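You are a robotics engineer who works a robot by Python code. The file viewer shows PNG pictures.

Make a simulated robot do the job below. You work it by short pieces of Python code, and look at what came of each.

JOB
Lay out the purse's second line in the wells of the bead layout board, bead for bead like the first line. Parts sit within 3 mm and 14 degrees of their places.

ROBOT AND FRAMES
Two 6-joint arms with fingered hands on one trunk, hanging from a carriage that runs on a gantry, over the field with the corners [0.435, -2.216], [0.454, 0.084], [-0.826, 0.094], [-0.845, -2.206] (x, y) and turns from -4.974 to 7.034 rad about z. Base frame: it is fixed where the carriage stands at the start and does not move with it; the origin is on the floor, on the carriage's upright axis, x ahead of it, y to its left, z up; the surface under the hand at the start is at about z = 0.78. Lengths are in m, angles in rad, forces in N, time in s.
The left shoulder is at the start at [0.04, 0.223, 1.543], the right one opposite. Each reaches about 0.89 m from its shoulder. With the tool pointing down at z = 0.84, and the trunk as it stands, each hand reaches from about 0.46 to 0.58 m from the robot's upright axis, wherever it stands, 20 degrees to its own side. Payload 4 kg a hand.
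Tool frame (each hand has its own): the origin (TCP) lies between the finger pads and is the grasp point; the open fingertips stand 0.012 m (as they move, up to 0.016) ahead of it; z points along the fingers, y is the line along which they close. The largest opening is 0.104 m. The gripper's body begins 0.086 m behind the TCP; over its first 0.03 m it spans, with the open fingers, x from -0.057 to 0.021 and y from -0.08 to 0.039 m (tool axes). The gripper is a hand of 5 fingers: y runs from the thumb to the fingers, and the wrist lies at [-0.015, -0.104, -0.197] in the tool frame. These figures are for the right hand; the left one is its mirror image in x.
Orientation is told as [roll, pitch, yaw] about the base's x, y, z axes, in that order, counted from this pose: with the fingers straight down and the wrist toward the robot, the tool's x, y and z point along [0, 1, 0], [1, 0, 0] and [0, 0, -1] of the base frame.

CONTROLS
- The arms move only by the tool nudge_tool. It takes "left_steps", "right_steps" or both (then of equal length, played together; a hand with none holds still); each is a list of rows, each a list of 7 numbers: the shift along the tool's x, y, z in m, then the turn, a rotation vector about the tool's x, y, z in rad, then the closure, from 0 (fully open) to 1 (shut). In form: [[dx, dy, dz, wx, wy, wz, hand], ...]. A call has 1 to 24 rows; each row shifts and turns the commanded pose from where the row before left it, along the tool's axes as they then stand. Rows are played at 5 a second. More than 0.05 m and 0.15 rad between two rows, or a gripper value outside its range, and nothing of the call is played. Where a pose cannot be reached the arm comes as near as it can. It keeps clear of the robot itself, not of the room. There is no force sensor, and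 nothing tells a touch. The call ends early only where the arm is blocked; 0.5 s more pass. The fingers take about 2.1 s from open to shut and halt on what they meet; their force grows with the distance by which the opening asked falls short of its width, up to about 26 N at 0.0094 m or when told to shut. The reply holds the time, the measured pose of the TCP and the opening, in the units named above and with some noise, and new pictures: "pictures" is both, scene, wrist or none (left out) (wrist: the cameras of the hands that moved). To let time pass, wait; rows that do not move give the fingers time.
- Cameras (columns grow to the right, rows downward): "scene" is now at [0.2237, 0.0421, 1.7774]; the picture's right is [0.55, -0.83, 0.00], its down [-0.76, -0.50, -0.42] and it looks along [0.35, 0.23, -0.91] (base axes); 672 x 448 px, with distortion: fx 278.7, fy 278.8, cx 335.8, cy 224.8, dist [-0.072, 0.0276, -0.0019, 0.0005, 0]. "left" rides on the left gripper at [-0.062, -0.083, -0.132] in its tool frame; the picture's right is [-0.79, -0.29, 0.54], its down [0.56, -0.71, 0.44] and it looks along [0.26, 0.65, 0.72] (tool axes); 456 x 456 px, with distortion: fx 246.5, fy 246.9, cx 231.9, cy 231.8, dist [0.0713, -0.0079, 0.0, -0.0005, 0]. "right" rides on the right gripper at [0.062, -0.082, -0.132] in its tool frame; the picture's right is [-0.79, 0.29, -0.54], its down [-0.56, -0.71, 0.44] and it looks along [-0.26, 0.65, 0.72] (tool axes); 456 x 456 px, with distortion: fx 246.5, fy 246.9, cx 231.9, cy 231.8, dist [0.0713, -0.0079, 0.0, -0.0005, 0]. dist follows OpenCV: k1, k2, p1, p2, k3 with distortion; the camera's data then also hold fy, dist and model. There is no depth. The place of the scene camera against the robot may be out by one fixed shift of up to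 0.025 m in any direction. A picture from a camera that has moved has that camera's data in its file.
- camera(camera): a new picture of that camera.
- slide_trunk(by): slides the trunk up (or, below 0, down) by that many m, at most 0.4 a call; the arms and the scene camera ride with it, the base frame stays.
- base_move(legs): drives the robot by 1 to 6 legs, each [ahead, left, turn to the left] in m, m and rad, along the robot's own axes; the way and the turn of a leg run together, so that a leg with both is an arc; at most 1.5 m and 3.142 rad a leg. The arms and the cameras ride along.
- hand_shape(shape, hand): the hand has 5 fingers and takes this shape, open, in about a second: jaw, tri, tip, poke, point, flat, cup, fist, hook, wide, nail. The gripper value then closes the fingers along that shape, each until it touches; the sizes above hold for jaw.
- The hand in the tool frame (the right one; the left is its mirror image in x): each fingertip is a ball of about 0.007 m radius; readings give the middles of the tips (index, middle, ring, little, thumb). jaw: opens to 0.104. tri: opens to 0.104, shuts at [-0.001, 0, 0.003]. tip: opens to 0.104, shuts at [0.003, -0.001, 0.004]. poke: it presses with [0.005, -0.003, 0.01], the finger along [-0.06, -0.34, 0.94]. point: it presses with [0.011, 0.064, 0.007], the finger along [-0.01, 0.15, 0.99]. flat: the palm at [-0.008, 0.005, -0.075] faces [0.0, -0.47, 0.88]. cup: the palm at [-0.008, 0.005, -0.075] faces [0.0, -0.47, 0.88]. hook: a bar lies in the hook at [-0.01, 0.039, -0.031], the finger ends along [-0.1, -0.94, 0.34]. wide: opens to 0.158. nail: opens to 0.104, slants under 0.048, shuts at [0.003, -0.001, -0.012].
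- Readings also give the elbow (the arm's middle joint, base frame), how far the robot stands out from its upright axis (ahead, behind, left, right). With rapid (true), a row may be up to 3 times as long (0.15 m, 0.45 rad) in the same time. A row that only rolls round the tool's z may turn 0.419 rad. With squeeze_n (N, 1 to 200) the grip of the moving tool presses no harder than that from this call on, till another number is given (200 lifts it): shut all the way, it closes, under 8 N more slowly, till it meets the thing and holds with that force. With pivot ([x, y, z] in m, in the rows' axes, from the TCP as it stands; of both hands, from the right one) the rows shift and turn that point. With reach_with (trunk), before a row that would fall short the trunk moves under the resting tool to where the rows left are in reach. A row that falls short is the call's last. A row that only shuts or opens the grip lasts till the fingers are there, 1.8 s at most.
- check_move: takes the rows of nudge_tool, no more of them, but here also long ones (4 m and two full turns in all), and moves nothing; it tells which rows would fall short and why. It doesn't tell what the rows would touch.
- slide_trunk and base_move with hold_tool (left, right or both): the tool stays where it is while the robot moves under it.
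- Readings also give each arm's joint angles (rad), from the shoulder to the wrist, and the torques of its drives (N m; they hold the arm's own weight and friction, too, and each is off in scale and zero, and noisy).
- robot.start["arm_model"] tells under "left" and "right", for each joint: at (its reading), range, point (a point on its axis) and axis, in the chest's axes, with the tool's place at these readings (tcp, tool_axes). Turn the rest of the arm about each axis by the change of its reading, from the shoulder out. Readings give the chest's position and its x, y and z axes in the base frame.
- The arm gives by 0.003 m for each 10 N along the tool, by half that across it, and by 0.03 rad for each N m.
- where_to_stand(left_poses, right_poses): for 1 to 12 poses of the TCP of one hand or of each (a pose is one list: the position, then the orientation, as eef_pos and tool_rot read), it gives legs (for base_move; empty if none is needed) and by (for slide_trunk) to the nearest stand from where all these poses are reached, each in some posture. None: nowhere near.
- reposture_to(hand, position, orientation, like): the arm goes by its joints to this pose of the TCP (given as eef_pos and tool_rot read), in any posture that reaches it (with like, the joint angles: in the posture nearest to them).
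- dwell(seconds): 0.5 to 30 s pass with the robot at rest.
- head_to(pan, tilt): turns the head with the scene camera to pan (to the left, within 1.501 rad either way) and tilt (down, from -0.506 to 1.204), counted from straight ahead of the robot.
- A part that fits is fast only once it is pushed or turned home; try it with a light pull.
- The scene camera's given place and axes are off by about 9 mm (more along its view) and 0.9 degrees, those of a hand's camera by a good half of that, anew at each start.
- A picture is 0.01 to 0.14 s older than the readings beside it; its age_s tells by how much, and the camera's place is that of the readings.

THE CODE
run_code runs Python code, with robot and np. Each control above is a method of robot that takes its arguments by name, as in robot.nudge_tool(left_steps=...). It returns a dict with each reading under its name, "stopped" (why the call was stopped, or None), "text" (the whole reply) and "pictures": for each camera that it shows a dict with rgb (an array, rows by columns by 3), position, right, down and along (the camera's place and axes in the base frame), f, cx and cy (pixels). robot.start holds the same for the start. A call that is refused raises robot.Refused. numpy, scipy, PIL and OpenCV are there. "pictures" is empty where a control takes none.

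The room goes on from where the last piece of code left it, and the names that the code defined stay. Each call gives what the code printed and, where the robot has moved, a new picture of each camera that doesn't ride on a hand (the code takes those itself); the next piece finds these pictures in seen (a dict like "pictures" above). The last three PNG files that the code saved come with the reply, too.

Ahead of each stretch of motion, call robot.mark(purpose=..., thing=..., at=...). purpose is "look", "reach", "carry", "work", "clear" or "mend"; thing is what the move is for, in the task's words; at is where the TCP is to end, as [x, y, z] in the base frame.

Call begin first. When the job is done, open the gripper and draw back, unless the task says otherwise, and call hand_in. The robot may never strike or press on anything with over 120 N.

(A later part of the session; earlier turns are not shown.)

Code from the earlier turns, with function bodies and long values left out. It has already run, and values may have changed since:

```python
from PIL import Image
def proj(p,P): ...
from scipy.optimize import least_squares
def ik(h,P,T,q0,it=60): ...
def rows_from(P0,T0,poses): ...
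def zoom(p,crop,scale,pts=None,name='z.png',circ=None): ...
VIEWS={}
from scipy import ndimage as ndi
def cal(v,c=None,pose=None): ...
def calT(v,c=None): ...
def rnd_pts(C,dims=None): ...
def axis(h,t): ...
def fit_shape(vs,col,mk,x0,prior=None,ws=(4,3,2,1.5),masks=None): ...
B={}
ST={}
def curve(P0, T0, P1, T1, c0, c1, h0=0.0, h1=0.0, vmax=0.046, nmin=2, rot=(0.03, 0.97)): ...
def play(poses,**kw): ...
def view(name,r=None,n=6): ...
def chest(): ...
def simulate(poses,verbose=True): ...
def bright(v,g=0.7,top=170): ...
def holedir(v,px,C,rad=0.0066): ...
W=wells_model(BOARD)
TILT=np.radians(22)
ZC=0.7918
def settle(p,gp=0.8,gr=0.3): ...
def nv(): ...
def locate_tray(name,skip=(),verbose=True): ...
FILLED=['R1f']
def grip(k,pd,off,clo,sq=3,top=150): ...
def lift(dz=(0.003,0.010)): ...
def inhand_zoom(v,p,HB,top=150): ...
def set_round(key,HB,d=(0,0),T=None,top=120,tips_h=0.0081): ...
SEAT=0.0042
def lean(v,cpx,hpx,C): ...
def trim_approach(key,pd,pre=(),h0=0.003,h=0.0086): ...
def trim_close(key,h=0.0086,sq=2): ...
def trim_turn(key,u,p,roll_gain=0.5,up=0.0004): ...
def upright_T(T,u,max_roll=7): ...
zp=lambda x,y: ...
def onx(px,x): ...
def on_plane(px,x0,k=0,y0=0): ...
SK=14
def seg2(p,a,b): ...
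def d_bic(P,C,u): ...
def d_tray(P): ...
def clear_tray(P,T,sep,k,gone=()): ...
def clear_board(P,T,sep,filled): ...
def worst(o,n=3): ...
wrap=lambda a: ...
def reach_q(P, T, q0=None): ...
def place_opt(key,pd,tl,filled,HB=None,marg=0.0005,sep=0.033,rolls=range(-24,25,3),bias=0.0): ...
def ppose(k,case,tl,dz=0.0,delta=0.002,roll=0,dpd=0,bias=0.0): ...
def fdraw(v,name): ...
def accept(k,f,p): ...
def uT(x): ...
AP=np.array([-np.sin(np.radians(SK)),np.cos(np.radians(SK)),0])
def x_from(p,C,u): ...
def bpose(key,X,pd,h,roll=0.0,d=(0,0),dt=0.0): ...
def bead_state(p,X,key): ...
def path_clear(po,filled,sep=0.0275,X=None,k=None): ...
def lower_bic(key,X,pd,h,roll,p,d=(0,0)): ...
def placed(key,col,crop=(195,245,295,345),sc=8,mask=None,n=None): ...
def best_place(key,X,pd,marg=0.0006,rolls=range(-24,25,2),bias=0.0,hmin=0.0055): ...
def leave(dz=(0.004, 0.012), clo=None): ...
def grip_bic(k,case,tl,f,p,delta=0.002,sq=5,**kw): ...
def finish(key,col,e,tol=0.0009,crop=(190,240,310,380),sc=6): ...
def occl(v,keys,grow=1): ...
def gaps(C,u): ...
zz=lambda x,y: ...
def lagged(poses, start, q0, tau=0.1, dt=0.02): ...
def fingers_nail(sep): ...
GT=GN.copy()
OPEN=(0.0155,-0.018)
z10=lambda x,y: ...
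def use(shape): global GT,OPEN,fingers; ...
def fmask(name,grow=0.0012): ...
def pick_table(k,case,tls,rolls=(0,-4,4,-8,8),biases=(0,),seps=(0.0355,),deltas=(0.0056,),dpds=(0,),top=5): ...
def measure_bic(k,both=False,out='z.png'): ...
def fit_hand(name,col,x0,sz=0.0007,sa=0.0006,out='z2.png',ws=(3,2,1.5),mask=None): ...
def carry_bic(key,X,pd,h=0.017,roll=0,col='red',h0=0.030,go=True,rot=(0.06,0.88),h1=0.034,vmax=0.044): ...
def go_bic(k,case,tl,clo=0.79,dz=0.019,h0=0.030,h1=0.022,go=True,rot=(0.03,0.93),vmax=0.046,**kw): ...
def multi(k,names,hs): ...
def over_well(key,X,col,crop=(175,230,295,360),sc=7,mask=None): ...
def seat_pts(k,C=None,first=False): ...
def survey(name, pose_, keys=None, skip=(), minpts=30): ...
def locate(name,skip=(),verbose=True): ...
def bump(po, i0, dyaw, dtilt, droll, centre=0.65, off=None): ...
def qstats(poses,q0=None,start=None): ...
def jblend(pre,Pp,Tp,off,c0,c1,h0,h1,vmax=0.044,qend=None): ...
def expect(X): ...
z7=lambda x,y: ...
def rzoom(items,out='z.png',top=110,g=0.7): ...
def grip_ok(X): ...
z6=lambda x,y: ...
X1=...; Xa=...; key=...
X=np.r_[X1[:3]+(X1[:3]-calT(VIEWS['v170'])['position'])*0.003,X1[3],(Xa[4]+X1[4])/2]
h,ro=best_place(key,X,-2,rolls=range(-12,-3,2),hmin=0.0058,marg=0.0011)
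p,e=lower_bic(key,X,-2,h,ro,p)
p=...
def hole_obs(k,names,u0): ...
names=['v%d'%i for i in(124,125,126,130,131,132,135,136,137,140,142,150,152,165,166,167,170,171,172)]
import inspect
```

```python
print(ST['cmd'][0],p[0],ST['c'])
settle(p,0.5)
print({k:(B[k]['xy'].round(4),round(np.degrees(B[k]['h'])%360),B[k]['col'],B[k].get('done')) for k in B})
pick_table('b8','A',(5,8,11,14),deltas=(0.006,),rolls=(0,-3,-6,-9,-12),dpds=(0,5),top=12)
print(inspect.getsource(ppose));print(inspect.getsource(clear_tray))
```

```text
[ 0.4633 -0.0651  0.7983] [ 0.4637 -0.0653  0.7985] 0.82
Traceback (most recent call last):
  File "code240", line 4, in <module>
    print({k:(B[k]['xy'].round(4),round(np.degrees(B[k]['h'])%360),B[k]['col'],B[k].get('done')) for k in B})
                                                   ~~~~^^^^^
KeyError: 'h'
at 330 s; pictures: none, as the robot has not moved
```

```python
print({k:(B[k]['xy'].round(4),round(np.degrees(B[k].get('h',0))%360),B[k]['col'],B[k].get('done')) for k in B})
pick_table('b8','A',(5,8,11,14),deltas=(0.006,),rolls=(0,-3,-6,-9,-12),dpds=(0,5),top=12)
```

```text
{'b1': (array([0.6468, 0.3678]), 32, 'gold', True), 'b2': (array([0.6415, 0.3308]), 325, 'red', True), 'b3': (array([0.6361, 0.2942]), 326, 'red', None), 'b4': (array([0.6305, 0.258 ]), 197, 'red', True), 'b5': (array([0.625 , 0.2215]), 85, 'red', True), 'b6': (array([0.62  , 0.1842]), 338, 'gold', True), 'b7': (array([0.6141, 0.1471]), 45, 'red', True), 'b8': (array([0.6086, 0.3732]), 178, 'red', None), 'b9': (array([0.5985, 0.2999]), 136, 'red', True), 'b10': (array([0.5873, 0.2268]), 241, 'gold', True), 'b11': (array([0.5552, 0.2688]), 334, 'red', True), 'b12': (array([0.5508, 0.2319]), 262, 'red', True), 'b13': (array([0.5193, 0.2737]), 164, 'gold', True), 'b14': (array([0.5122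, 0.2379]), 281, 'red', True), 'b15': (array([0.5064, 0.2   ]), 103, 'red', True), 'b16': (array([0.5008, 0.1652]), 12, 'red', True), 'r1': (array([0.6039, 0.3366]), 0, 'black', True), 'r2': (array([0.5717, 0.3789]), 0, 'black', True), 'r3': (array([0.5604, 0.3055]), 0, 'black', True), 'r4': (array([0.539 , 0.1585]), 0, 'black', True), 'r5': (array([0.576 , 0.1532]), 0, 'white', True), 'r6': (array([0.5284, 0.3476]), 0, 'white', True)}
(1.3, 5, -9, 0, 0.006, 5, [('rim', 1.3), ('floor', 2.2), ('b3', 19.9)])
(1.3, 8, -9, 0, 0.006, 5, [('rim', 1.3), ('floor', 2.1), ('b3', 19.5)])
(1.3, 11, -9, 0, 0.006, 5, [('rim', 1.3), ('floor', 2.0), ('b3', 19.2)])
(1.3, 14, -9, 0, 0.006, 5, [('rim', 1.3), ('floor', 1.8), ('b3', 18.8)])
(1.2, 5, -12, 0, 0.006, 0, [('floor', 1.2), ('rim', 2.6), ('b3', 18.6)])
(1.2, 5, -12, 0, 0.006, 5, [('floor', 1.2), ('rim', 2.8), ('b3', 18.1)])
(1.1, 5, -9, 0, 0.006, 0, [('rim', 1.1), ('floor', 2.2), ('b3', 20.3)])
(1.1, 8, -9, 0, 0.006, 0, [('rim', 1.1), ('floor', 2.1), ('b3', 19.7)])
(1.1, 8, -12, 0, 0.006, 0, [('floor', 1.1), ('rim', 2.6), ('b3', 18.0)])
(1.1, 8, -12, 0, 0.006, 5, [('floor', 1.1), ('rim', 2.8), ('b3', 17.8)])
(1.1, 11, -9, 0, 0.006, 0, [('rim', 1.1), ('floor', 2.0), ('b3', 19.1)])
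(1.1, 14, -9, 0, 0.006, 0, [('rim', 1.1), ('floor', 1.8), ('b3', 18.6)])
at 330 s; pictures: none, as the robot has not moved
```

```python
kw=dict(roll=-9,delta=0.0060,dpd=4)
for tl in (5,8,11):
    print(tl);po=go_bic('b8','A',tl,h0=0.034,h1=0.020,go=False,**kw);print(len(po))
for a,b,c in po: print(a.round(4),c)
```

```text
5
sim n 17 err 0.0000 maxdq 0.17 lim/det [ 0.14 19.67] True
pd 92 clear [4.4, 11.2, 16.4, 23.0, 27.0, 29.5, 31.2, 38.4, 42.3, 43.0, 34.8, 42.2, 40.8, 36.0, 22.4, 19.8, 13.6]
17
8
sim n 17 err 0.0000 maxdq 0.20 lim/det [ 0.12 12.75] True
pd 92 clear [4.4, 11.2, 16.4, 23.0, 27.0, 29.5, 31.2, 38.4, 42.3, 43.1, 34.7, 41.6, 40.7, 36.0, 22.4, 19.8, 13.5]
17
11
sim n 17 err 0.0214 maxdq 0.25 lim/det [0.11 5.22] False
pd 92 clear [4.4, 11.2, 16.4, 22.9, 26.9, 29.5, 31.2, 38.3, 42.3, 43.2, 34.7, 40.9, 40.6, 35.9, 22.4, 19.8, 13.4]
17
[ 0.4633 -0.0653  0.8024] 0.82
[ 0.4629 -0.0656  0.8104] 0.82
[ 0.4638 -0.0626  0.8176] 0.82
[ 0.4681 -0.0494  0.8254] 0.79
[ 0.4763 -0.0238  0.8313] 0.79
[0.4878 0.012  0.835 ] 0.79
[0.5007 0.0522 0.8365] 0.79
[0.5137 0.0926 0.8365] 0.79
[0.5267 0.133  0.8356] 0.79
[0.5397 0.1734 0.8338] 0.79
[0.5527 0.2137 0.8314] 0.79
[0.5656 0.254  0.8284] 0.79
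[0.5785 0.294  0.8245] 0.79
[0.5899 0.3294 0.82  ] 0.79
[0.5981 0.3549 0.8153] 0.79
[0.6026 0.3691 0.8106] 0.79
[0.6042 0.374  0.8051] 0.79
at 330 s; pictures: none, as the robot has not moved
```

```python
print(np.degrees(TILT),SK)
for tl in (5,8):
    P,T,pd=ppose('b8','A',tl,**kw)
    x0=x_from((P,T),np.r_[B['b8']['xy'],ZC],axis(B['b8']['h'],TILT));print(tl,(x0[:3]*1000).round(1),np.degrees(x0[3:]).round(1))
    Xa=expect(x0)
    try:
        h,ro=best_place('H3f',Xa,-2,rolls=range(-6,9,2),hmin=0.0055)
        P,T=bpose('H3f',Xa,-2,h,ro);print(P,T[:,2])
    except Exception as ex: print(ex)
```

```text
22.0 14
5 [-3.1 -0.8 -6.5] [21.3 16.1]
release height 0.0055 roll -6 [('V3r', 1.0), ('FH3n', 1.3), ('V3l', 3.5)]
[ 0.4941 -0.1235  0.7962] [ 0.0907 -0.2812 -0.9553]
8 [-3.1 -0.8 -6.5] [21.2 13.2]
release height 0.0057 roll -4 [('FH3n', 0.7), ('V3r', 0.9), ('V3l', 4.2)]
[ 0.4939 -0.1232  0.7965] [ 0.0599 -0.2299 -0.9714]
at 330 s; pictures: none, as the robot has not moved
```

```python
tl=6
r=go_bic('b8','A',tl,h0=0.034,h1=0.020,**kw)
v,p,f=measure_bic('b8',both=True)
```

```text
sim n 17 err 0.0000 maxdq 0.18 lim/det [ 0.13 17.88] True
pd 92 clear [4.4, 11.2, 16.4, 23.0, 27.0, 29.5, 31.2, 38.4, 42.3, 43.1, 34.7, 42.0, 40.8, 36.0, 22.4, 19.8, 13.6]
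t 333.3 stop None pos [0.6043 0.3743 0.8044] yaw 106.1 err mm [-0.4  0.3 -0.3] mrad [-1. -3. -2.] w 0.0213
no landmarks
v173 b8 shift mm [ 1.2 -1.1] [(181, 0.47, 43), (352, 0.79, 33), (353, 0.84, 35)] map h 178 true-cmd [-0.4  0.3 -0.3]
at 333 s; pictures: scene, z.png
```

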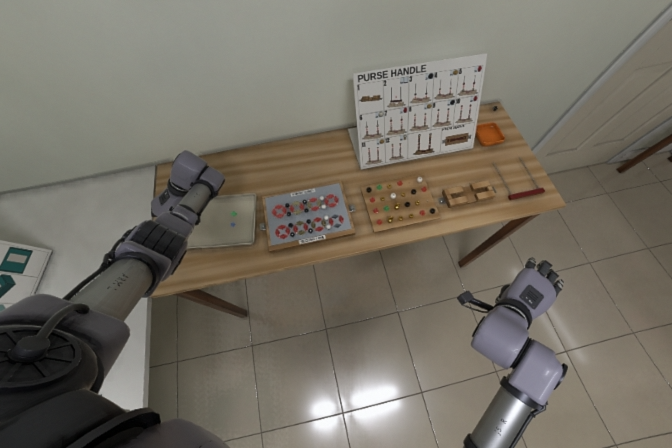

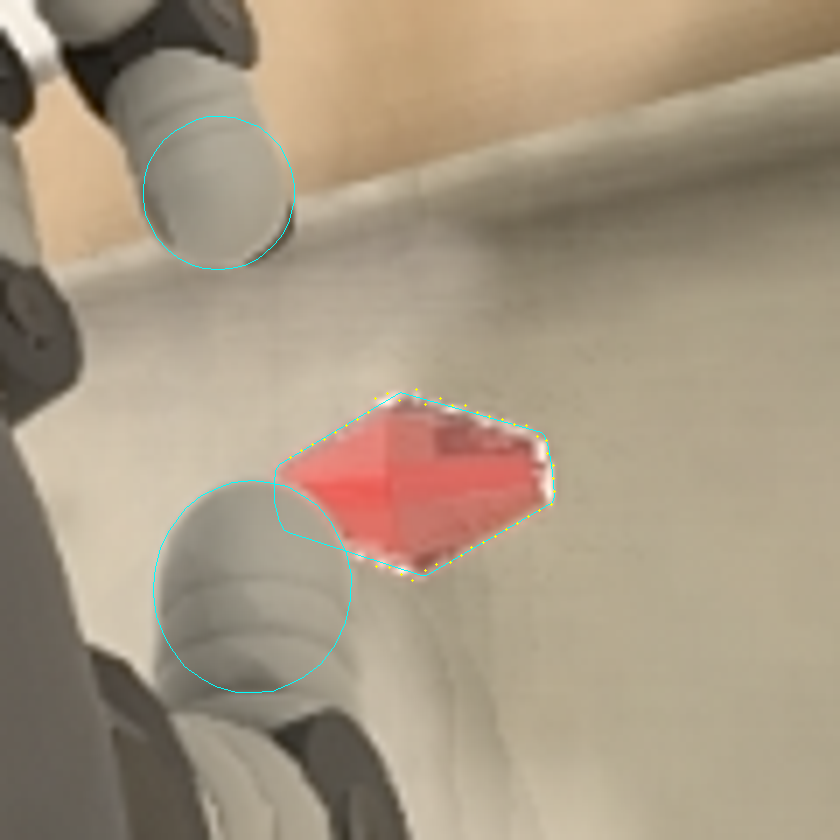

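```python
X=grip_bic('b8','A',tl,f,p,sq=3,**kw);print(grip_ok(X))
```

```text
[('rim', 1.7), ('floor', 2.1), ('b3', 18.3)]
Traceback (most recent call last):
  File "code245", line 2, in <module>
    X=grip_bic('b8','A',tl,f,p,sq=3,**kw);print(grip_ok(X))
  File "code160", line 3, in grip_bic
    po=curve(*ST['cmd'],Pg,Tg,c,c,h1=0.008,vmax=0.011,rot=(0,0.7));assert simulate(po,False)
                                                                          ~~~~~~~~^^^^^^^^^^
AssertionError
at 333 s; pictures: none, as the robot has not moved
```

```python
print(ST['r']['left_joint angles'] if 'left_joint angles' in ST['r'] else [k for k in ST['r']])
c=ST['c']
for t_ in (6,4,2):
  for dp in (4,1,-1):
    Pg,Tg,pd=ppose('b8','A',t_,roll=-9,delta=0.006,dpd=dp)
    po=curve(*ST['cmd'],Pg,Tg,c,c,h1=0.008,vmax=0.011,rot=(0,0.7));print(t_,dp,round(pd),end=' ');simulate(po)
```

```text
[0.332, 0.627, 0.0, 0.583, 0.016, -1.618, 2.225]
6 4 95 sim n 2 err 0.0161 maxdq 0.30 lim/det [0.25 5.13] False
6 1 92 sim n 2 err 0.0035 maxdq 0.28 lim/det [ 0.12 -1.  ] False
6 -1 90 sim n 2 err 0.0000 maxdq 0.14 lim/det [0.31 8.81] True
4 4 95 sim n 2 err 0.0020 maxdq 0.35 lim/det [ 0.06 -4.22] False
4 1 92 sim n 2 err 0.0000 maxdq 0.11 lim/det [ 0.38 11.99] True
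4 -1 90 sim n 2 err 0.0000 maxdq 0.07 lim/det [ 0.44 15.87] True
2 4 95 sim n 2 err 0.0000 maxdq 0.11 lim/det [ 0.39 12.17] True
2 1 92 sim n 2 err 0.0000 maxdq 0.06 lim/det [ 0.43 17.45] True
2 -1 90 sim n 2 err 0.0000 maxdq 0.05 lim/det [ 0.42 19.91] True
at 333 s; pictures: none, as the robot has not moved
```

```python
def grip_bic2(k,case,tl,delta=0.002,sq=5,**kw):
    Pg,Tg,pd=ppose(k,case,tl,delta=delta,**kw);c=ST['c'];o=clear_tray(Pg,Tg,0.104*(1-c)+0.0147,k);print([(a,float(b)) for a,b in worst(o)]);assert min(o.values())>0.0008
    po=curve(*ST['cmd'],Pg,Tg,c,c,h1=0.008,vmax=0.011,rot=(0,0.7));assert simulate(po,False)
    r=play(po+[(Pg,Tg,1.0),(Pg,Tg,1.0)],squeeze_n=sq);print(r['left_fingertips'][0],r['left_fingertips'][4],r['left_joint torques'])
    n=nv();view(n,n=10);p=locate_tray(n,skip=(k,));x0=x_from(p,np.r_[B[k]['xy'],ZC],axis(B[k]['h'],TILT));print('if unmoved',(x0[:3]*1000).round(1),np.degrees(x0[3:]).round(1)-[SK,0])
    x0[:3]-=AP*((x0[:3]-GT)@AP-0.0002);B[k]['done']=True
    return fit_hand(n,B[k]['col'],x0,ws=(4,3,2,1.5))
tl=4;kw=dict(roll=-9,delta=0.0060,dpd=1)
P,T,pd=ppose('b8','A',tl,**kw)
x0=x_from((P,T),np.r_[B['b8']['xy'],ZC],axis(B['b8']['h'],TILT));print(np.degrees(x0[3:]).round(1));best_place('H3f',expect(x0),-2,rolls=range(-10,9,2),hmin=0.0055)
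X=grip_bic2('b8','A',tl,sq=3,**kw);print(grip_ok(X))
```

```text
[18.5 17.6]
release height 0.0055 roll -6 [('FH3n', 1.2), ('V3r', 1.2), ('V3l', 3.3)]
[('rim', 1.5), ('floor', 2.1), ('b3', 18.4)]
t 335.6 stop None pos [0.6068 0.3732 0.7866] yaw 106.3 err mm [0.7 0.2 1. ] mrad [ 1. -2.  4.] w 0.0091
[-0.0062, 0.0102, -0.0105] [-0.0001, -0.0135, -0.0131] [10.09, 13.69, -0.11, 2.49, -1.03, -0.36, 0.11]
no landmarks
if unmoved [-2.4 -1.  -5.5] [ 4.7 17.6]
v174 in hand mm [-1.8 -0.8 -5.7] along pinch -0.3 along bead 1.3 below tips 6.8 skew 15.2 tilt 18.9 rms 0.32 32
True
at 336 s; pictures: scene, z2.png
```

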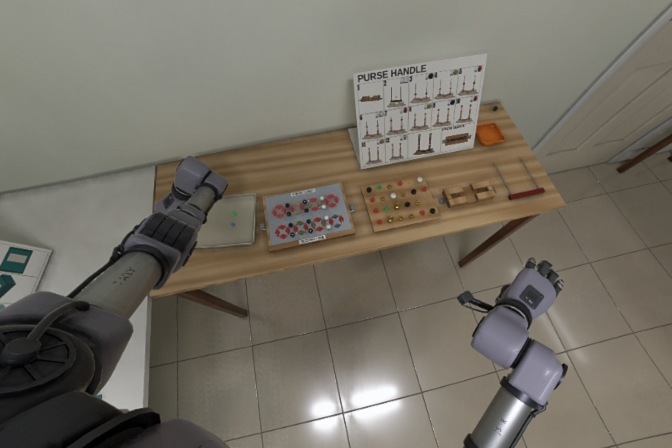

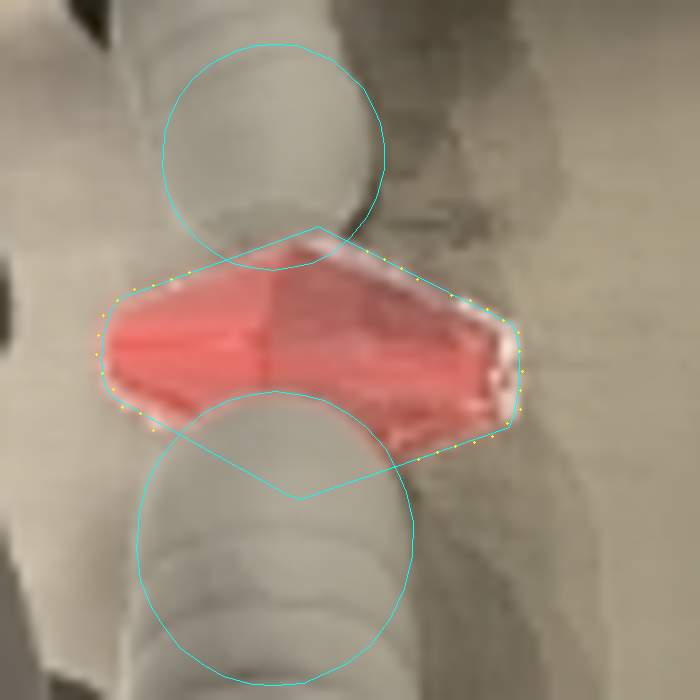

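```python
key='H3f';Xa=expect(X);h,ro=best_place(key,Xa,-2,rolls=range(-8,9,2),hmin=0.0055)
po=carry_bic(key,Xa,-2,h=h+0.012,roll=ro,h0=0.032,h1=0.040,go=False)
for a,b,c in po: print(a.round(4))
```

```text
release height 0.0063 roll -4 [('V3r', 0.7), ('FH3n', 0.8), ('FR2n', 4.1)]
sim n 19 err 0.0000 maxdq 0.20 lim/det [ 0.2  13.95] True
bead heights [-3, 4, 11, 18, 24, 30, 36, 40, 44, 46, 48, 49, 50, 48, 46, 41, 33, 25, 18] clear [5.5, 11.6, 19.0, 26.5, 33.3, 39.8, 45.5, 39.9, 42.4, 44.8, 42.7, 34.3, 34.5, 32.0, 32.7, 29.0, 22.5, 17.3, 10.6]
[0.6061 0.373  0.7886]
[0.6061 0.373  0.7956]
[0.6054 0.3699 0.8023]
[0.6028 0.3581 0.8092]
[0.5978 0.3359 0.8158]
[0.5906 0.3038 0.822 ]
[0.5818 0.2649 0.8273]
[0.5727 0.2243 0.8316]
[0.5636 0.1837 0.8349]
[0.5544 0.1431 0.8375]
[0.5453 0.1024 0.8394]
[0.5361 0.0617 0.8404]
[0.527  0.0209 0.8406]
[ 0.5178 -0.0198  0.8395]
[ 0.5091 -0.0588  0.8366]
[ 0.5019 -0.0907  0.8316]
[ 0.497  -0.1123  0.8245]
[ 0.4947 -0.1227  0.8162]
[ 0.4942 -0.1249  0.8093]
at 336 s; pictures: none, as the robot has not moved
```

```python
r=carry_bic(key,Xa,-2,h=h+0.012,roll=ro,h0=0.032,h1=0.040)
v,p,X1=over_well(key,Xa,'red')
```

```text
sim n 19 err 0.0000 maxdq 0.20 lim/det [ 0.2  13.95] True
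bead heights [-3, 4, 11, 18, 24, 30, 36, 40, 44, 46, 48, 49, 50, 48, 46, 41, 33, 25, 18] clear [5.5, 11.6, 19.0, 26.5, 33.3, 39.8, 45.5, 39.9, 42.4, 44.8, 42.7, 34.3, 34.5, 32.0, 32.7, 29.0, 22.5, 17.3, 10.6]
t 339.8 stop None pos [ 0.4937 -0.1254  0.8094] yaw 25.7 err mm [-0.5 -0.6  0.2] mrad [-0. -1.  1.] w 0.0074
v175 wells 0 beads 1 true-read mm/mrad [ 0.3 -0.6 -0.  -0.  -0.   0. ] res 0.1
v175 in hand mm [-2.3 -1.5 -5.1] along pinch -0.9 along bead 0.6 below tips 7.4 skew 17.5 tilt 21.2 rms 0.53 32
bead-well mm [-0.7 -1.9 18.8] yaw -3.9 tilt 2.4
true-cmd [-0.2 -1.1  0.2] [-0.0068, 0.0094, -0.0124] [-0.001, -0.0146, -0.0119]
at 340 s; pictures: scene, z2.png, z.png
```

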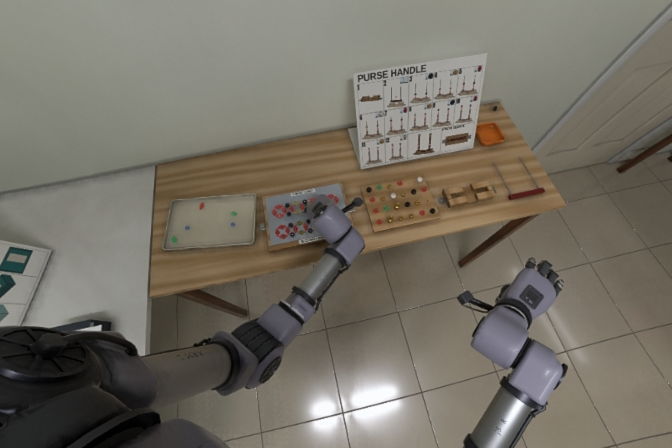

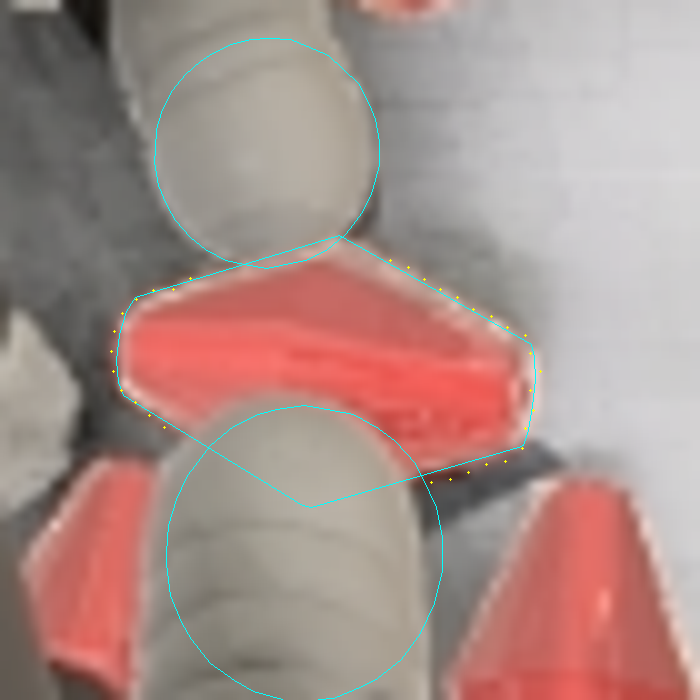

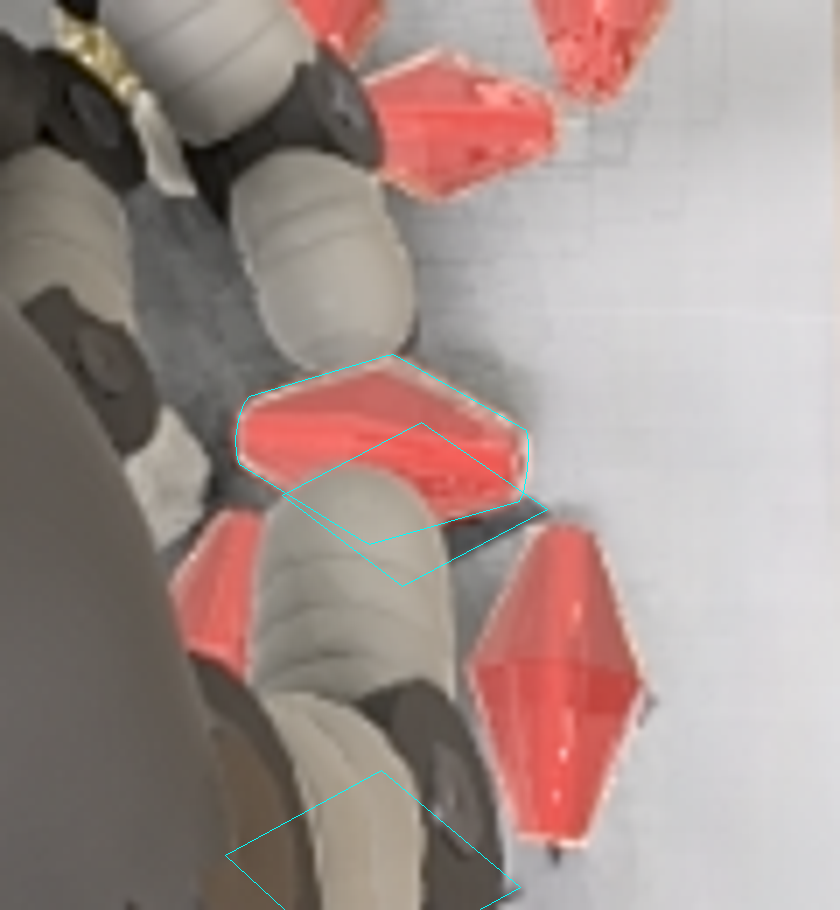

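```python
X=np.r_[X1[:4],(Xa[4]+X1[4])/2];h,ro=best_place(key,X,-2,rolls=range(-10,9,2),hmin=0.0058,marg=0.001)
p,e=lower_bic(key,X,-2,h,ro,p);print(e*1000)
if np.linalg.norm(e)<0.0025: v,p,x=finish(key,'red',e,crop=(180,235,310,385))
```

```text
release height 0.0068 roll -4 [('FH3n', 1.1), ('V3r', 1.2), ('FR2n', 2.1)]
clear [8.7, 6.0, 3.6, 2.4]
t 341.2 stop None pos [ 0.4947 -0.1235  0.7975] yaw 27.8 err mm [0.2 0.7 0.1] mrad [ 2. -5.  3.] w 0.0079
v176 wells 0 beads 1 true-read mm/mrad [ 0.6 -0.6  0.   0.   0.   0. ] res 0.13
bead-well mm [0.8 0.1 6.9] yaw -1.8 tilt 0.1
[0.784  0.1144 0.0798]
t 342.6 stop None pos [ 0.4942 -0.1244  0.7981] yaw 27.8 err mm [-0.3 -0.2  0.7] mrad [-0. -6.  3.] w 0.0184
[-0.0086, 0.0154, -0.0127] [0.0001, -0.0185, -0.013]
v177 wells 0 beads 2 true-read mm/mrad [ 0.8  0.   0.2  0.  -0.  -0. ] res 0.24
v177 H3f off mm [-0.2 -0.2  0.2] yaw 0.6 tilt 1.6 rms 0.47 40
at 343 s; pictures: scene, z.png
```

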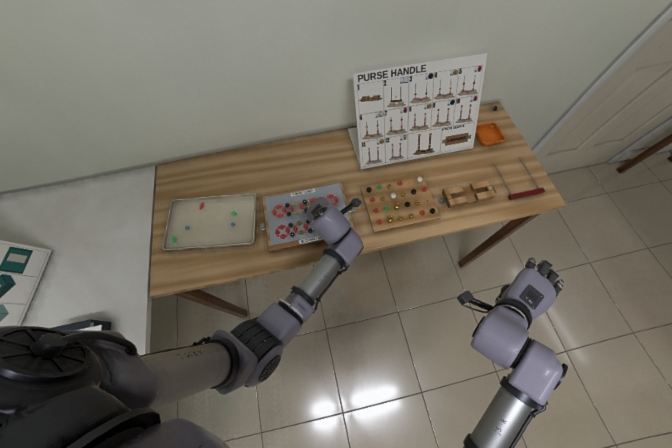

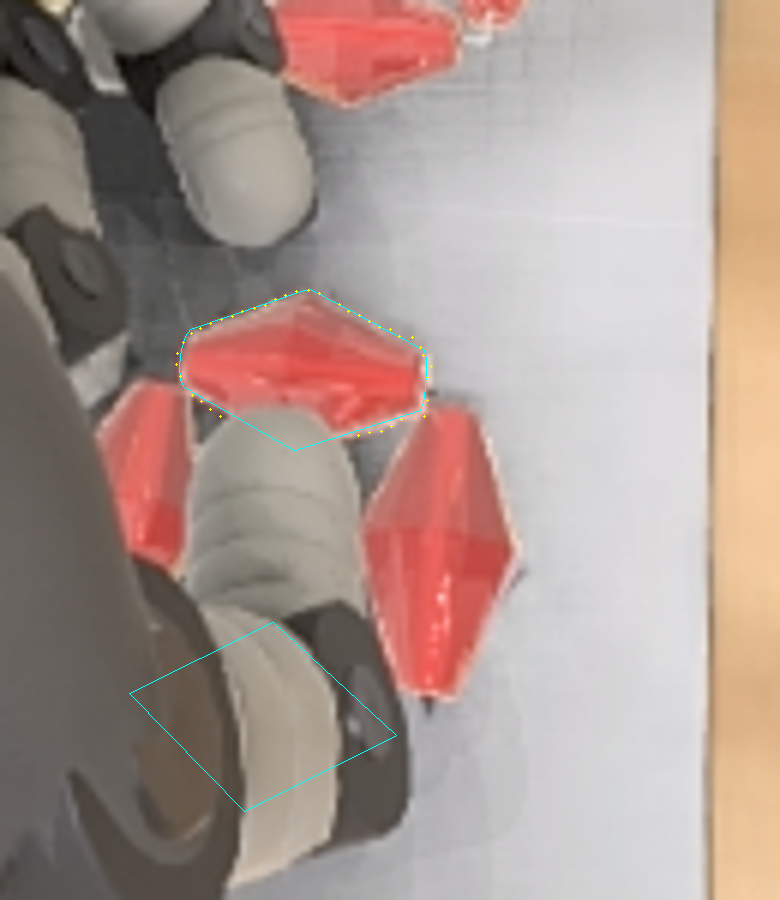

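```python
settle(p,0.5);print(len(FILLED),FILLED)
pick_table('b3','B',(-8,-12,-16,-20),deltas=(0.006,),rolls=(0,-3,3),dpds=(3,),top=12)
kw=dict(roll=0,delta=0.0060,dpd=3)
for tl in (-8,-12,-16,-20):
    P,T,pd=ppose('b3','B',tl,**kw)
    x0=x_from((P,T),np.r_[B['b3']['xy'],ZC],axis(B['b3']['h'],TILT));print('tl',tl,(x0[:3]*1000).round(1),np.degrees(x0[3:]).round(1))
    try: best_place('H3n',expect(x0),-2,rolls=range(-14,3,2),hmin=0.0055,marg=0.001)
    except Exception as ex: print(ex)
    po=go_bic('b3','B',tl,h0=0.034,h1=0.020,go=False,**kw)
```

```text
21 ['R1f', 'R0f', 'R0n', 'R1n', 'R2f', 'R2n', 'V0l', 'V0r', 'V1l', 'V1r', 'V2l', 'V2r', 'V3l', 'H1f', 'V3r', 'H1n', 'H0f', 'H0n', 'H2f', 'H2n', 'H3f']
(4.7, -8, 0, 0, 0.006, 3, [('floor', 4.7), ('rim', 9.9), ('sp2', 28.2)])
(4.6, -12, 0, 0, 0.006, 3, [('floor', 4.6), ('rim', 10.4), ('sp2', 23.6)])
(4.5, -8, -3, 0, 0.006, 3, [('floor', 4.5), ('rim', 10.9), ('sp2', 28.3)])
(4.5, -12, -3, 0, 0.006, 3, [('floor', 4.5), ('rim', 11.3), ('sp2', 23.8)])
(4.5, -16, 0, 0, 0.006, 3, [('floor', 4.5), ('rim', 10.8), ('sp2', 19.2)])
(4.5, -16, -3, 0, 0.006, 3, [('floor', 4.5), ('rim', 11.7), ('sp2', 19.4)])
(4.4, -20, -3, 0, 0.006, 3, [('floor', 4.4), ('rim', 12.1), ('sp2', 15.2)])
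(4.3, -20, 0, 0, 0.006, 3, [('floor', 4.3), ('rim', 11.2), ('sp2', 15.0)])
(3.7, -8, 3, 0, 0.006, 3, [('floor', 3.7), ('rim', 9.0), ('sp2', 28.0)])
(3.6, -12, 3, 0, 0.006, 3, [('floor', 3.6), ('rim', 9.5), ('sp2', 23.5)])
(3.5, -16, 3, 0, 0.006, 3, [('floor', 3.5), ('rim', 9.9), ('sp2', 19.1)])
(3.4, -20, 3, 0, 0.006, 3, [('floor', 3.4), ('rim', 10.2), ('sp2', 14.8)])
tl -8 [-3.1 -0.8 -6.5] [ 16.9 -14. ]
release height 0.0055 roll -4 [('H3f', 1.4), ('V3l', 2.5), ('board', 3.1)]
sim n 16 err 0.0000 maxdq 0.09 lim/det [ 0.28 30.26] True
pd 59 clear [3.9, 9.8, 15.1, 21.1, 23.7, 28.0, 28.7, 29.0, 29.5, 41.1, 39.2, 32.6, 32.9, 20.2, 17.5, 14.9]
tl -12 [-3.1 -0.8 -6.5] [ 16.8 -10. ]
release height 0.0055 roll -4 [('H3f', 1.4), ('V3l', 1.9), ('board', 3.5)]
sim n 16 err 0.0000 maxdq 0.09 lim/det [ 0.28 29.36] True
pd 59 clear [3.9, 9.8, 15.1, 21.1, 23.6, 28.0, 28.6, 29.0, 29.5, 41.1, 39.0, 32.5, 32.5, 20.1, 17.4, 14.8]
tl -16 [-3.1 -0.8 -6.5] [16.8 -6. ]
release height 0.0055 roll -4 [('V3l', 1.4), ('H3f', 1.4), ('board', 3.9)]
sim n 16 err 0.0000 maxdq 0.09 lim/det [ 0.28 28.4 ] True
pd 59 clear [3.9, 9.8, 15.1, 21.1, 23.6, 27.9, 28.6, 29.0, 29.6, 41.0, 38.8, 32.4, 32.2, 20.0, 17.3, 14.7]
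tl -20 [-3.1 -0.8 -6.5] [16.8 -2. ]
release height 0.0055 roll -6 [('V3l', 1.2), ('H3f', 2.2), ('board', 3.6)]
sim n 16 err 0.0000 maxdq 0.10 lim/det [ 0.28 27.42] True
pd 59 clear [3.9, 9.8, 15.1, 21.1, 23.6, 27.9, 28.6, 29.0, 29.7, 40.9, 38.6, 32.3, 31.8, 19.8, 17.1, 14.6]
at 343 s; pictures: none, as the robot has not moved
```

```python
tl=-12
r=go_bic('b3','B',tl,h0=0.034,h1=0.020,**kw)
v,p,f=measure_bic('b3',both=True)
```

```text
sim n 16 err 0.0000 maxdq 0.09 lim/det [ 0.28 29.36] True
pd 59 clear [3.9, 9.8, 15.1, 21.1, 23.6, 28.0, 28.6, 29.0, 29.5, 41.1, 39.0, 32.5, 32.5, 20.1, 17.4, 14.8]
t 346.3 stop None pos [0.6354 0.2954 0.8041] yaw 72.3 err mm [0.8 0.2 0.3] mrad [-1. -5. -1.] w 0.0211
no landmarks
v178 b3 shift mm [-0.8 -1.3] [(325, 0.31, 37), (167, 0.53, 36), (167, 0.55, 36)] map h 326 true-cmd [0.8 0.2 0.3]
at 346 s; pictures: scene, z.png
```

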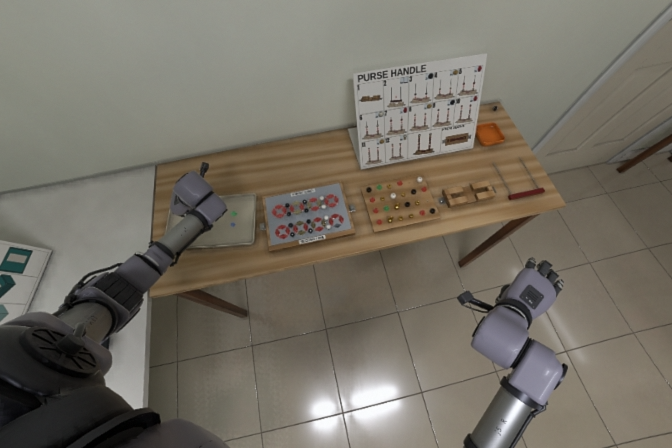

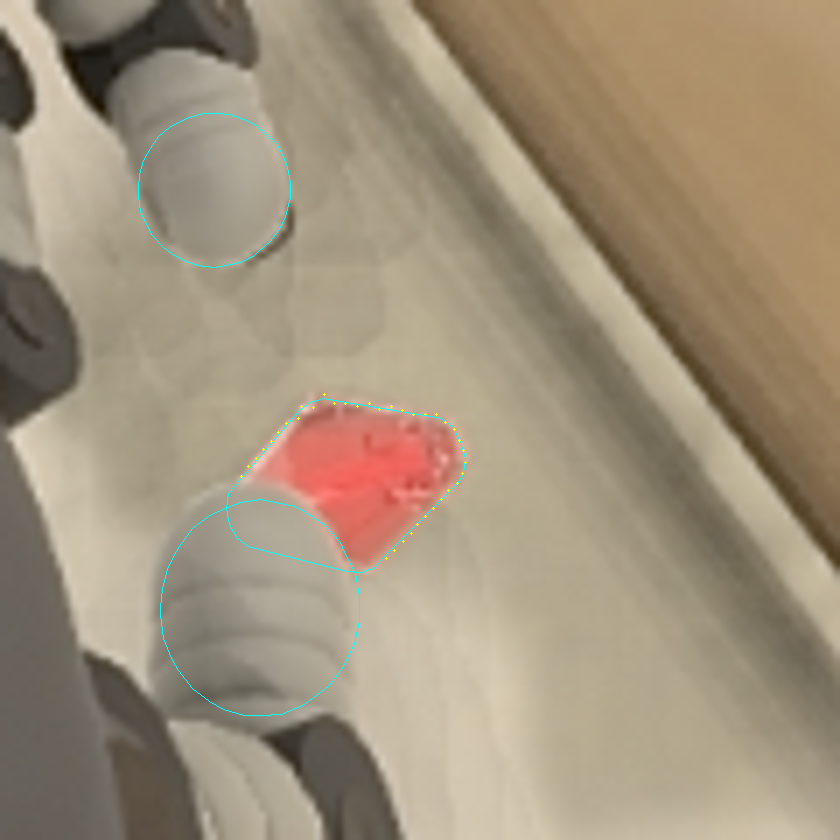

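```python
X=grip_bic('b3','B',tl,f,p,sq=3,**kw);print(grip_ok(X))
```

```text
[('floor', 4.6), ('rim', 10.6), ('sp2', 23.6)]
t 348.4 stop None pos [0.6332 0.2945 0.7852] yaw 71.8 err mm [-0.6  0.6  0.4] mrad [ 3.  5. -1.] w 0.0097
[-0.0069, 0.0096, -0.0121] [-0.0001, -0.0151, -0.0139] [5.15, 13.85, 0.04, 3.59, -1.18, -0.11, 0.12]
no landmarks
if unmoved [-3.7 -1.1 -6. ] [  2.8 -10.4]
v179 in hand mm [-2.9 -2.2 -6. ] along pinch -1.4 along bead -0.1 below tips 6.5 skew 8.8 tilt -9.1 rms 0.32 32
True
at 348 s; pictures: scene, z2.png
```

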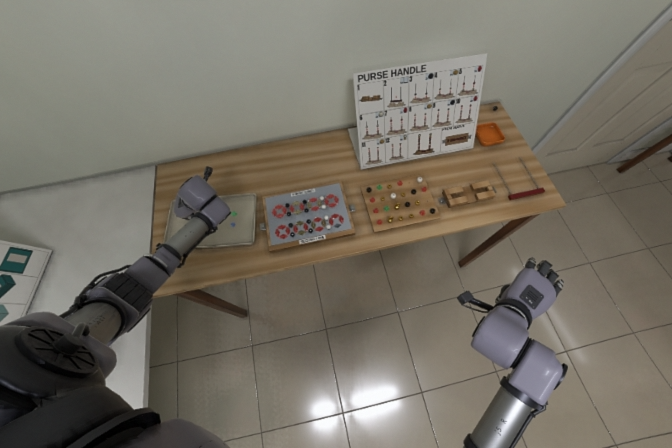

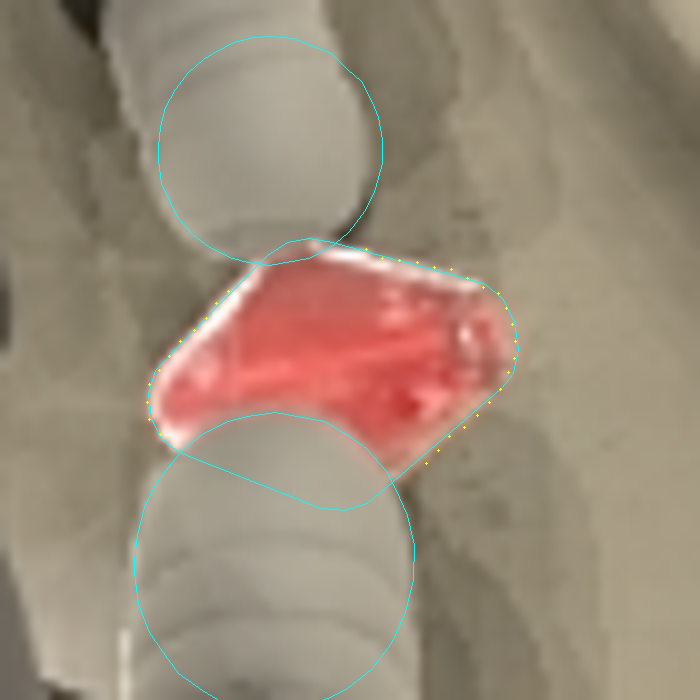

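```python
key='H3n';Xa=expect(X);h,ro=best_place(key,Xa,-2,rolls=range(-14,3,2),hmin=0.0055,marg=0.001)
po=carry_bic(key,Xa,-2,h=h+0.012,roll=ro,h0=0.032,h1=0.040,go=False)
for a,b,c in po: print(a.round(4))
```

```text
release height 0.0055 roll -6 [('H3f', 1.8), ('V3l', 2.0), ('board', 3.2)]
sim n 17 err 0.0000 maxdq 0.13 lim/det [ 0.15 29.75] True
bead heights [-3, 4, 11, 19, 26, 33, 39, 43, 46, 48, 49, 49, 47, 42, 34, 25, 17] clear [7.7, 14.7, 21.1, 28.8, 37.4, 34.4, 36.1, 41.6, 40.4, 32.6, 35.2, 34.8, 33.0, 29.3, 23.7, 16.8, 11.4]
[0.6338 0.294  0.7878]
[0.6338 0.294  0.7948]
[0.6326 0.291  0.8018]
[0.6274 0.2784 0.8098]
[0.6175 0.2543 0.8174]
[0.6036 0.2203 0.8241]
[0.5878 0.182  0.8296]
[0.572  0.1435 0.8338]
[0.5561 0.1048 0.837 ]
[0.5402 0.0661 0.8393]
[0.5242 0.0273 0.8405]
[ 0.5083 -0.0114  0.8405]
[ 0.4925 -0.05    0.8385]
[ 0.4785 -0.0839  0.8339]
[ 0.4688 -0.1076  0.8263]
[ 0.4642 -0.1188  0.817 ]
[ 0.4633 -0.1209  0.8096]
at 348 s; pictures: none, as the robot has not moved
```

```python
r=carry_bic(key,Xa,-2,h=h+0.012,roll=ro,h0=0.032,h1=0.040)
v,p,X1=over_well(key,Xa,'red')
```

```text
sim n 17 err 0.0000 maxdq 0.13 lim/det [ 0.15 29.75] True
bead heights [-3, 4, 11, 19, 26, 33, 39, 43, 46, 48, 49, 49, 47, 42, 34, 25, 17] clear [7.7, 14.7, 21.1, 28.8, 37.4, 34.4, 36.1, 41.6, 40.4, 32.6, 35.2, 34.8, 33.0, 29.3, 23.7, 16.8, 11.4]
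t 351.7 stop None pos [ 0.4801 -0.0803  0.8349] yaw 23.5 err mm [16.8 40.5 25.3] mrad [ 3.  1. 10.] w 0.0074
v180 wells 0 beads 7 true-read mm/mrad [-1.  -1.5 -0.1 -0.   0.   0. ] res 0.38
v180 in hand mm [-3.2 -2.6 -4.6] along pinch -1.7 along bead -0.6 below tips 7.9 skew 15.8 tilt -3.5 rms 0.36 30
bead-well mm [15.7 38.6 42.3] yaw -5.6 tilt 6.1
true-cmd [15.7 39.  25.2] [-0.0072, 0.0105, -0.011] [-0.0006, -0.014, -0.0135]
at 352 s; pictures: scene, z2.png, z.png
```

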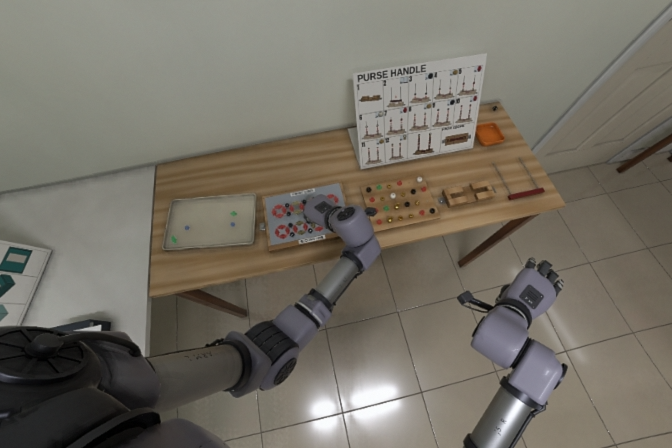

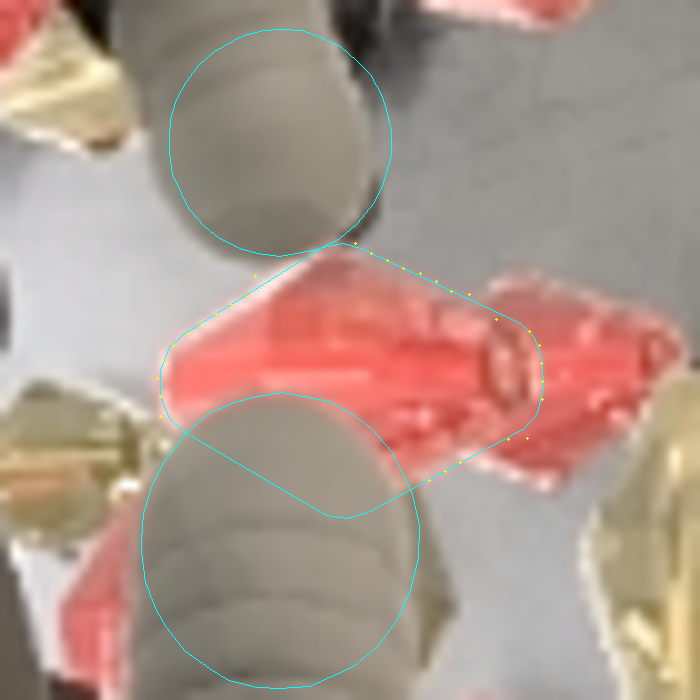

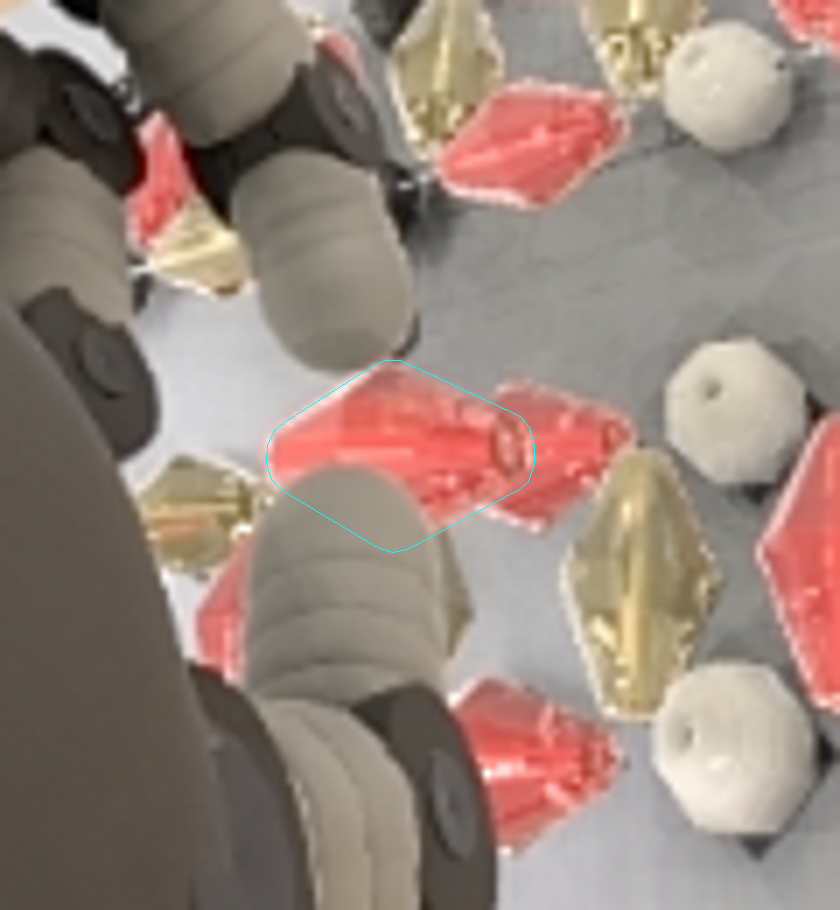

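```python
ST['cmd']=(ST['P'].copy(),ST['T'].copy());print(ST['cmd'][0],p[0])
X=np.r_[X1[:4],(Xa[4]+X1[4])/2];print(np.degrees(X[3:]))
def try_place(X,pd,h,ro,dt=0):
    Ph,Th=bpose(key,X,pd,h+0.012,ro,dt=dt);Pp,Tp=bpose(key,X,pd,h,ro,dt=dt)
    po=curve(*ST['cmd'],Ph,Th,1,1,h0=0.0,h1=0.02,rot=(0,0.8),vmax=0.02)+[(Pp,Tp,1.0)]
    rr=robot.check_move(left_steps=rows_from(*ST['cmd'],po));o=clear_board(Pp,Tp,OPEN,FILLED)
    print('pd',pd,'ro',ro,'dt',dt,'n',len(po),[(k,float(x)) for k,x in worst(o)],rr['text'][:300].replace('\n',' | '))
for ro in (-6,-10):
  for dt in (0,-4,4):
    try_place(X,-2,0.006,ro,dt)
```

```text
[ 0.4801 -0.0803  0.8349] [ 0.4791 -0.0818  0.8348]
[29.7819 -6.3103]
pd -2 ro -6 dt 0 n 5 [('V3l', 0.8), ('H3f', 3.7), ('board', 4.2)] left hand would fall short: row 1, 2, 3 (row 1: the arm would meet the robot's body; short by 0.009 m and 0.017 rad; another posture of the arm reaches the last pose; with reach_with the robot looks for a place from which the rows are in reach) | left fingertips at the last pose, as now bent (base fra
pd -2 ro -6 dt -4 n 5 [('V3l', 0.2), ('H3f', 3.6), ('board', 4.6)] left hand would fall short: row 1, 2, 3 (row 1: the arm would meet the robot's body; short by 0.009 m and 0.035 rad; another posture of the arm reaches the last pose; with reach_with the robot looks for a place from which the rows are in reach) | left fingertips at the last pose, as now bent (base fra
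pd -2 ro -6 dt 4 n 5 [('V3l', 1.5), ('board', 3.8), ('H3f', 3.8)] left hand would fall short: row 1, 2, 3 (row 1: the arm would meet the robot's body; short by 0.009 m and 0.017 rad; another posture of the arm reaches the last pose; with reach_with the robot looks for a place from which the rows are in reach) | left fingertips at the last pose, as now bent (base fra
pd -2 ro -10 dt 0 n 5 [('V3l', 1.6), ('board', 3.1), ('H3f', 5.3)] left hand would fall short: row 1, 2, 3 (row 1: the arm would meet the robot's body; short by 0.009 m and 0.017 rad; another posture of the arm reaches the last pose; with reach_with the robot looks for a place from which the rows are in reach) | left fingertips at the last pose, as now bent (base fra
pd -2 ro -10 dt -4 n 5 [('V3l', 1.0), ('board', 3.4), ('H3f', 5.1)] left hand would fall short: row 1, 2, 3 (row 1: the arm would meet the robot's body; short by 0.009 m and 0.035 rad; another posture of the arm reaches the last pose; with reach_with the robot looks for a place from which the rows are in reach) | left fingertips at the last pose, as now bent (base fra
pd -2 ro -10 dt 4 n 5 [('V3l', 2.2), ('board', 2.7), ('H3f', 5.4)] left hand would fall short: row 1, 2, 3 (row 1: the arm would meet the robot's body; short by 0.009 m and 0.017 rad; another posture of the arm reaches the last pose; with reach_with the robot looks for a place from which the rows are in reach) | left fingertips at the last pose, as now bent (base fra
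at 352 s; pictures: scene
```

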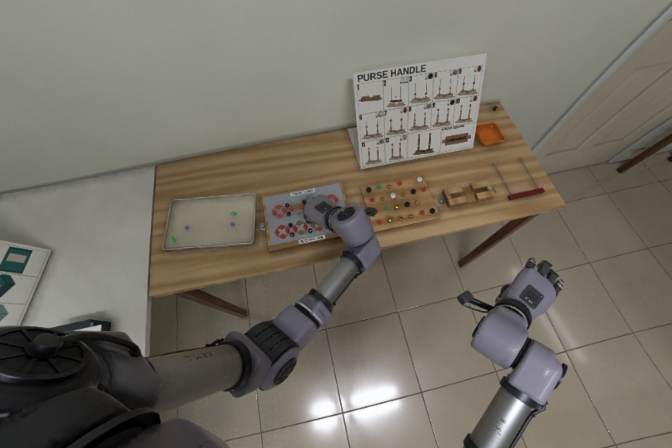

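```python
Rb,tb,q0=chest();print(q0.round(3))
def qof(P,T,Rb=Rb,tb=tb): 
    q,e=ik('left',Rb.T@(P-tb),Rb.T@T,q0.copy());return q,e
for ro in (-6,-10):
  for dt in (-6,0,6):
    for hh in (0.018,0.006):
        P,T=bpose(key,X,-2,hh,ro,dt=dt);q,e=qof(P,T)
        rr=robot.check_move(left_steps=rows_from(*ST['cmd'],[(P,T,1.0)]))
        print(ro,dt,hh,P.round(4),q.round(3),rr['text'][:130].replace('\n',' | '))
print('earlier views, joint 2:',sorted([(vv['rd']['left_joint angles'][1],n_) for n_,vv in VIEWS.items() if 'rd' in vv and 'left_joint angles' in vv['rd']])[:8])
```

```text
[ 0.194 -0.197  0.     1.237 -1.018 -1.365  1.421]
-6 -6 0.018 [ 0.4632 -0.121   0.8098] [ 0.212 -0.239  0.     1.148 -0.997 -1.279  1.618] left hand would fall short: row 1 (row 1: the arm would meet the robot's body; short by 0.05 m and 0.175 rad; another posture of t
-6 -6 0.006 [ 0.4632 -0.121   0.7978] [ 0.218 -0.231  0.     1.101 -1.    -1.255  1.654] left hand would fall short: row 1 (row 1: the arm would meet the robot's body; short by 0.057 m and 0.175 rad; another posture of 
-6 0 0.018 [ 0.4632 -0.1205  0.8102] [ 0.265 -0.247  0.     1.047 -1.062 -1.342  1.629] left hand would fall short: row 1 (row 1: the arm would meet the robot's body; short by 0.05 m and 0.105 rad; another posture of t
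-6 0 0.006 [ 0.4632 -0.1205  0.7982] [ 0.273 -0.24   0.     0.997 -1.064 -1.319  1.666] left hand would fall short: row 1 (row 1: the arm would meet the robot's body; short by 0.057 m and 0.105 rad; another posture of 
-6 6 0.018 [ 0.4631 -0.1201  0.8107] [ 0.323 -0.252  0.     0.931 -1.119 -1.403  1.645] left hand would fall short: row 1 (row 1: the arm would meet the robot's body; short by 0.049 m and 0.087 rad; another posture of 
-6 6 0.006 [ 0.4631 -0.1201  0.7987] [ 0.334 -0.245  0.     0.876 -1.118 -1.382  1.685] left hand would fall short: row 1 (row 1: the arm would meet the robot's body; short by 0.056 m and 0.105 rad; another posture of 
-10 -6 0.018 [ 0.4635 -0.121   0.8099] [ 0.19  -0.248  0.     1.135 -1.083 -1.238  1.69 ] left hand would fall short: row 1 (row 1: the arm would meet the robot's body; short by 0.05 m and 0.175 rad; another posture of t
-10 -6 0.006 [ 0.4635 -0.121   0.7979] [ 0.197 -0.24   0.     1.087 -1.088 -1.217  1.729] left hand would fall short: row 1 (row 1: the arm would meet the robot's body; short by 0.057 m and 0.175 rad; another posture of 
-10 0 0.018 [ 0.4634 -0.1205  0.8103] [ 0.244 -0.255  0.     1.035 -1.143 -1.309  1.701] left hand would fall short: row 1 (row 1: the arm would meet the robot's body; short by 0.05 m and 0.122 rad; another posture of t
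-10 0 0.006 [ 0.4634 -0.1205  0.7983] [ 0.253 -0.247  0.     0.983 -1.146 -1.29   1.741] left hand would fall short: row 1 (row 1: the arm would meet the robot's body; short by 0.057 m and 0.105 rad; another posture of 
-10 6 0.018 [ 0.4634 -0.1201  0.8108] [ 0.304 -0.259  0.     0.917 -1.194 -1.379  1.718] left hand would fall short: row 1 (row 1: the arm would meet the robot's body; short by 0.049 m and 0.122 rad; another posture of 
-10 6 0.006 [ 0.4634 -0.1201  0.7988] [ 0.316 -0.252  0.     0.861 -1.195 -1.361  1.76 ] left hand would fall short: row 1 (row 1: the arm would meet the robot's body; short by 0.056 m and 0.14 rad; another posture of t
earlier views, joint 2: [(-0.197, 'v170'), (-0.197, 'v180'), (-0.183, 'v171'), (-0.183, 'v172'), (-0.176, 'v63'), (-0.173, 'v64'), (-0.171, 'v65'), (-0.171, 'v66')]
at 352 s; pictures: scene
```

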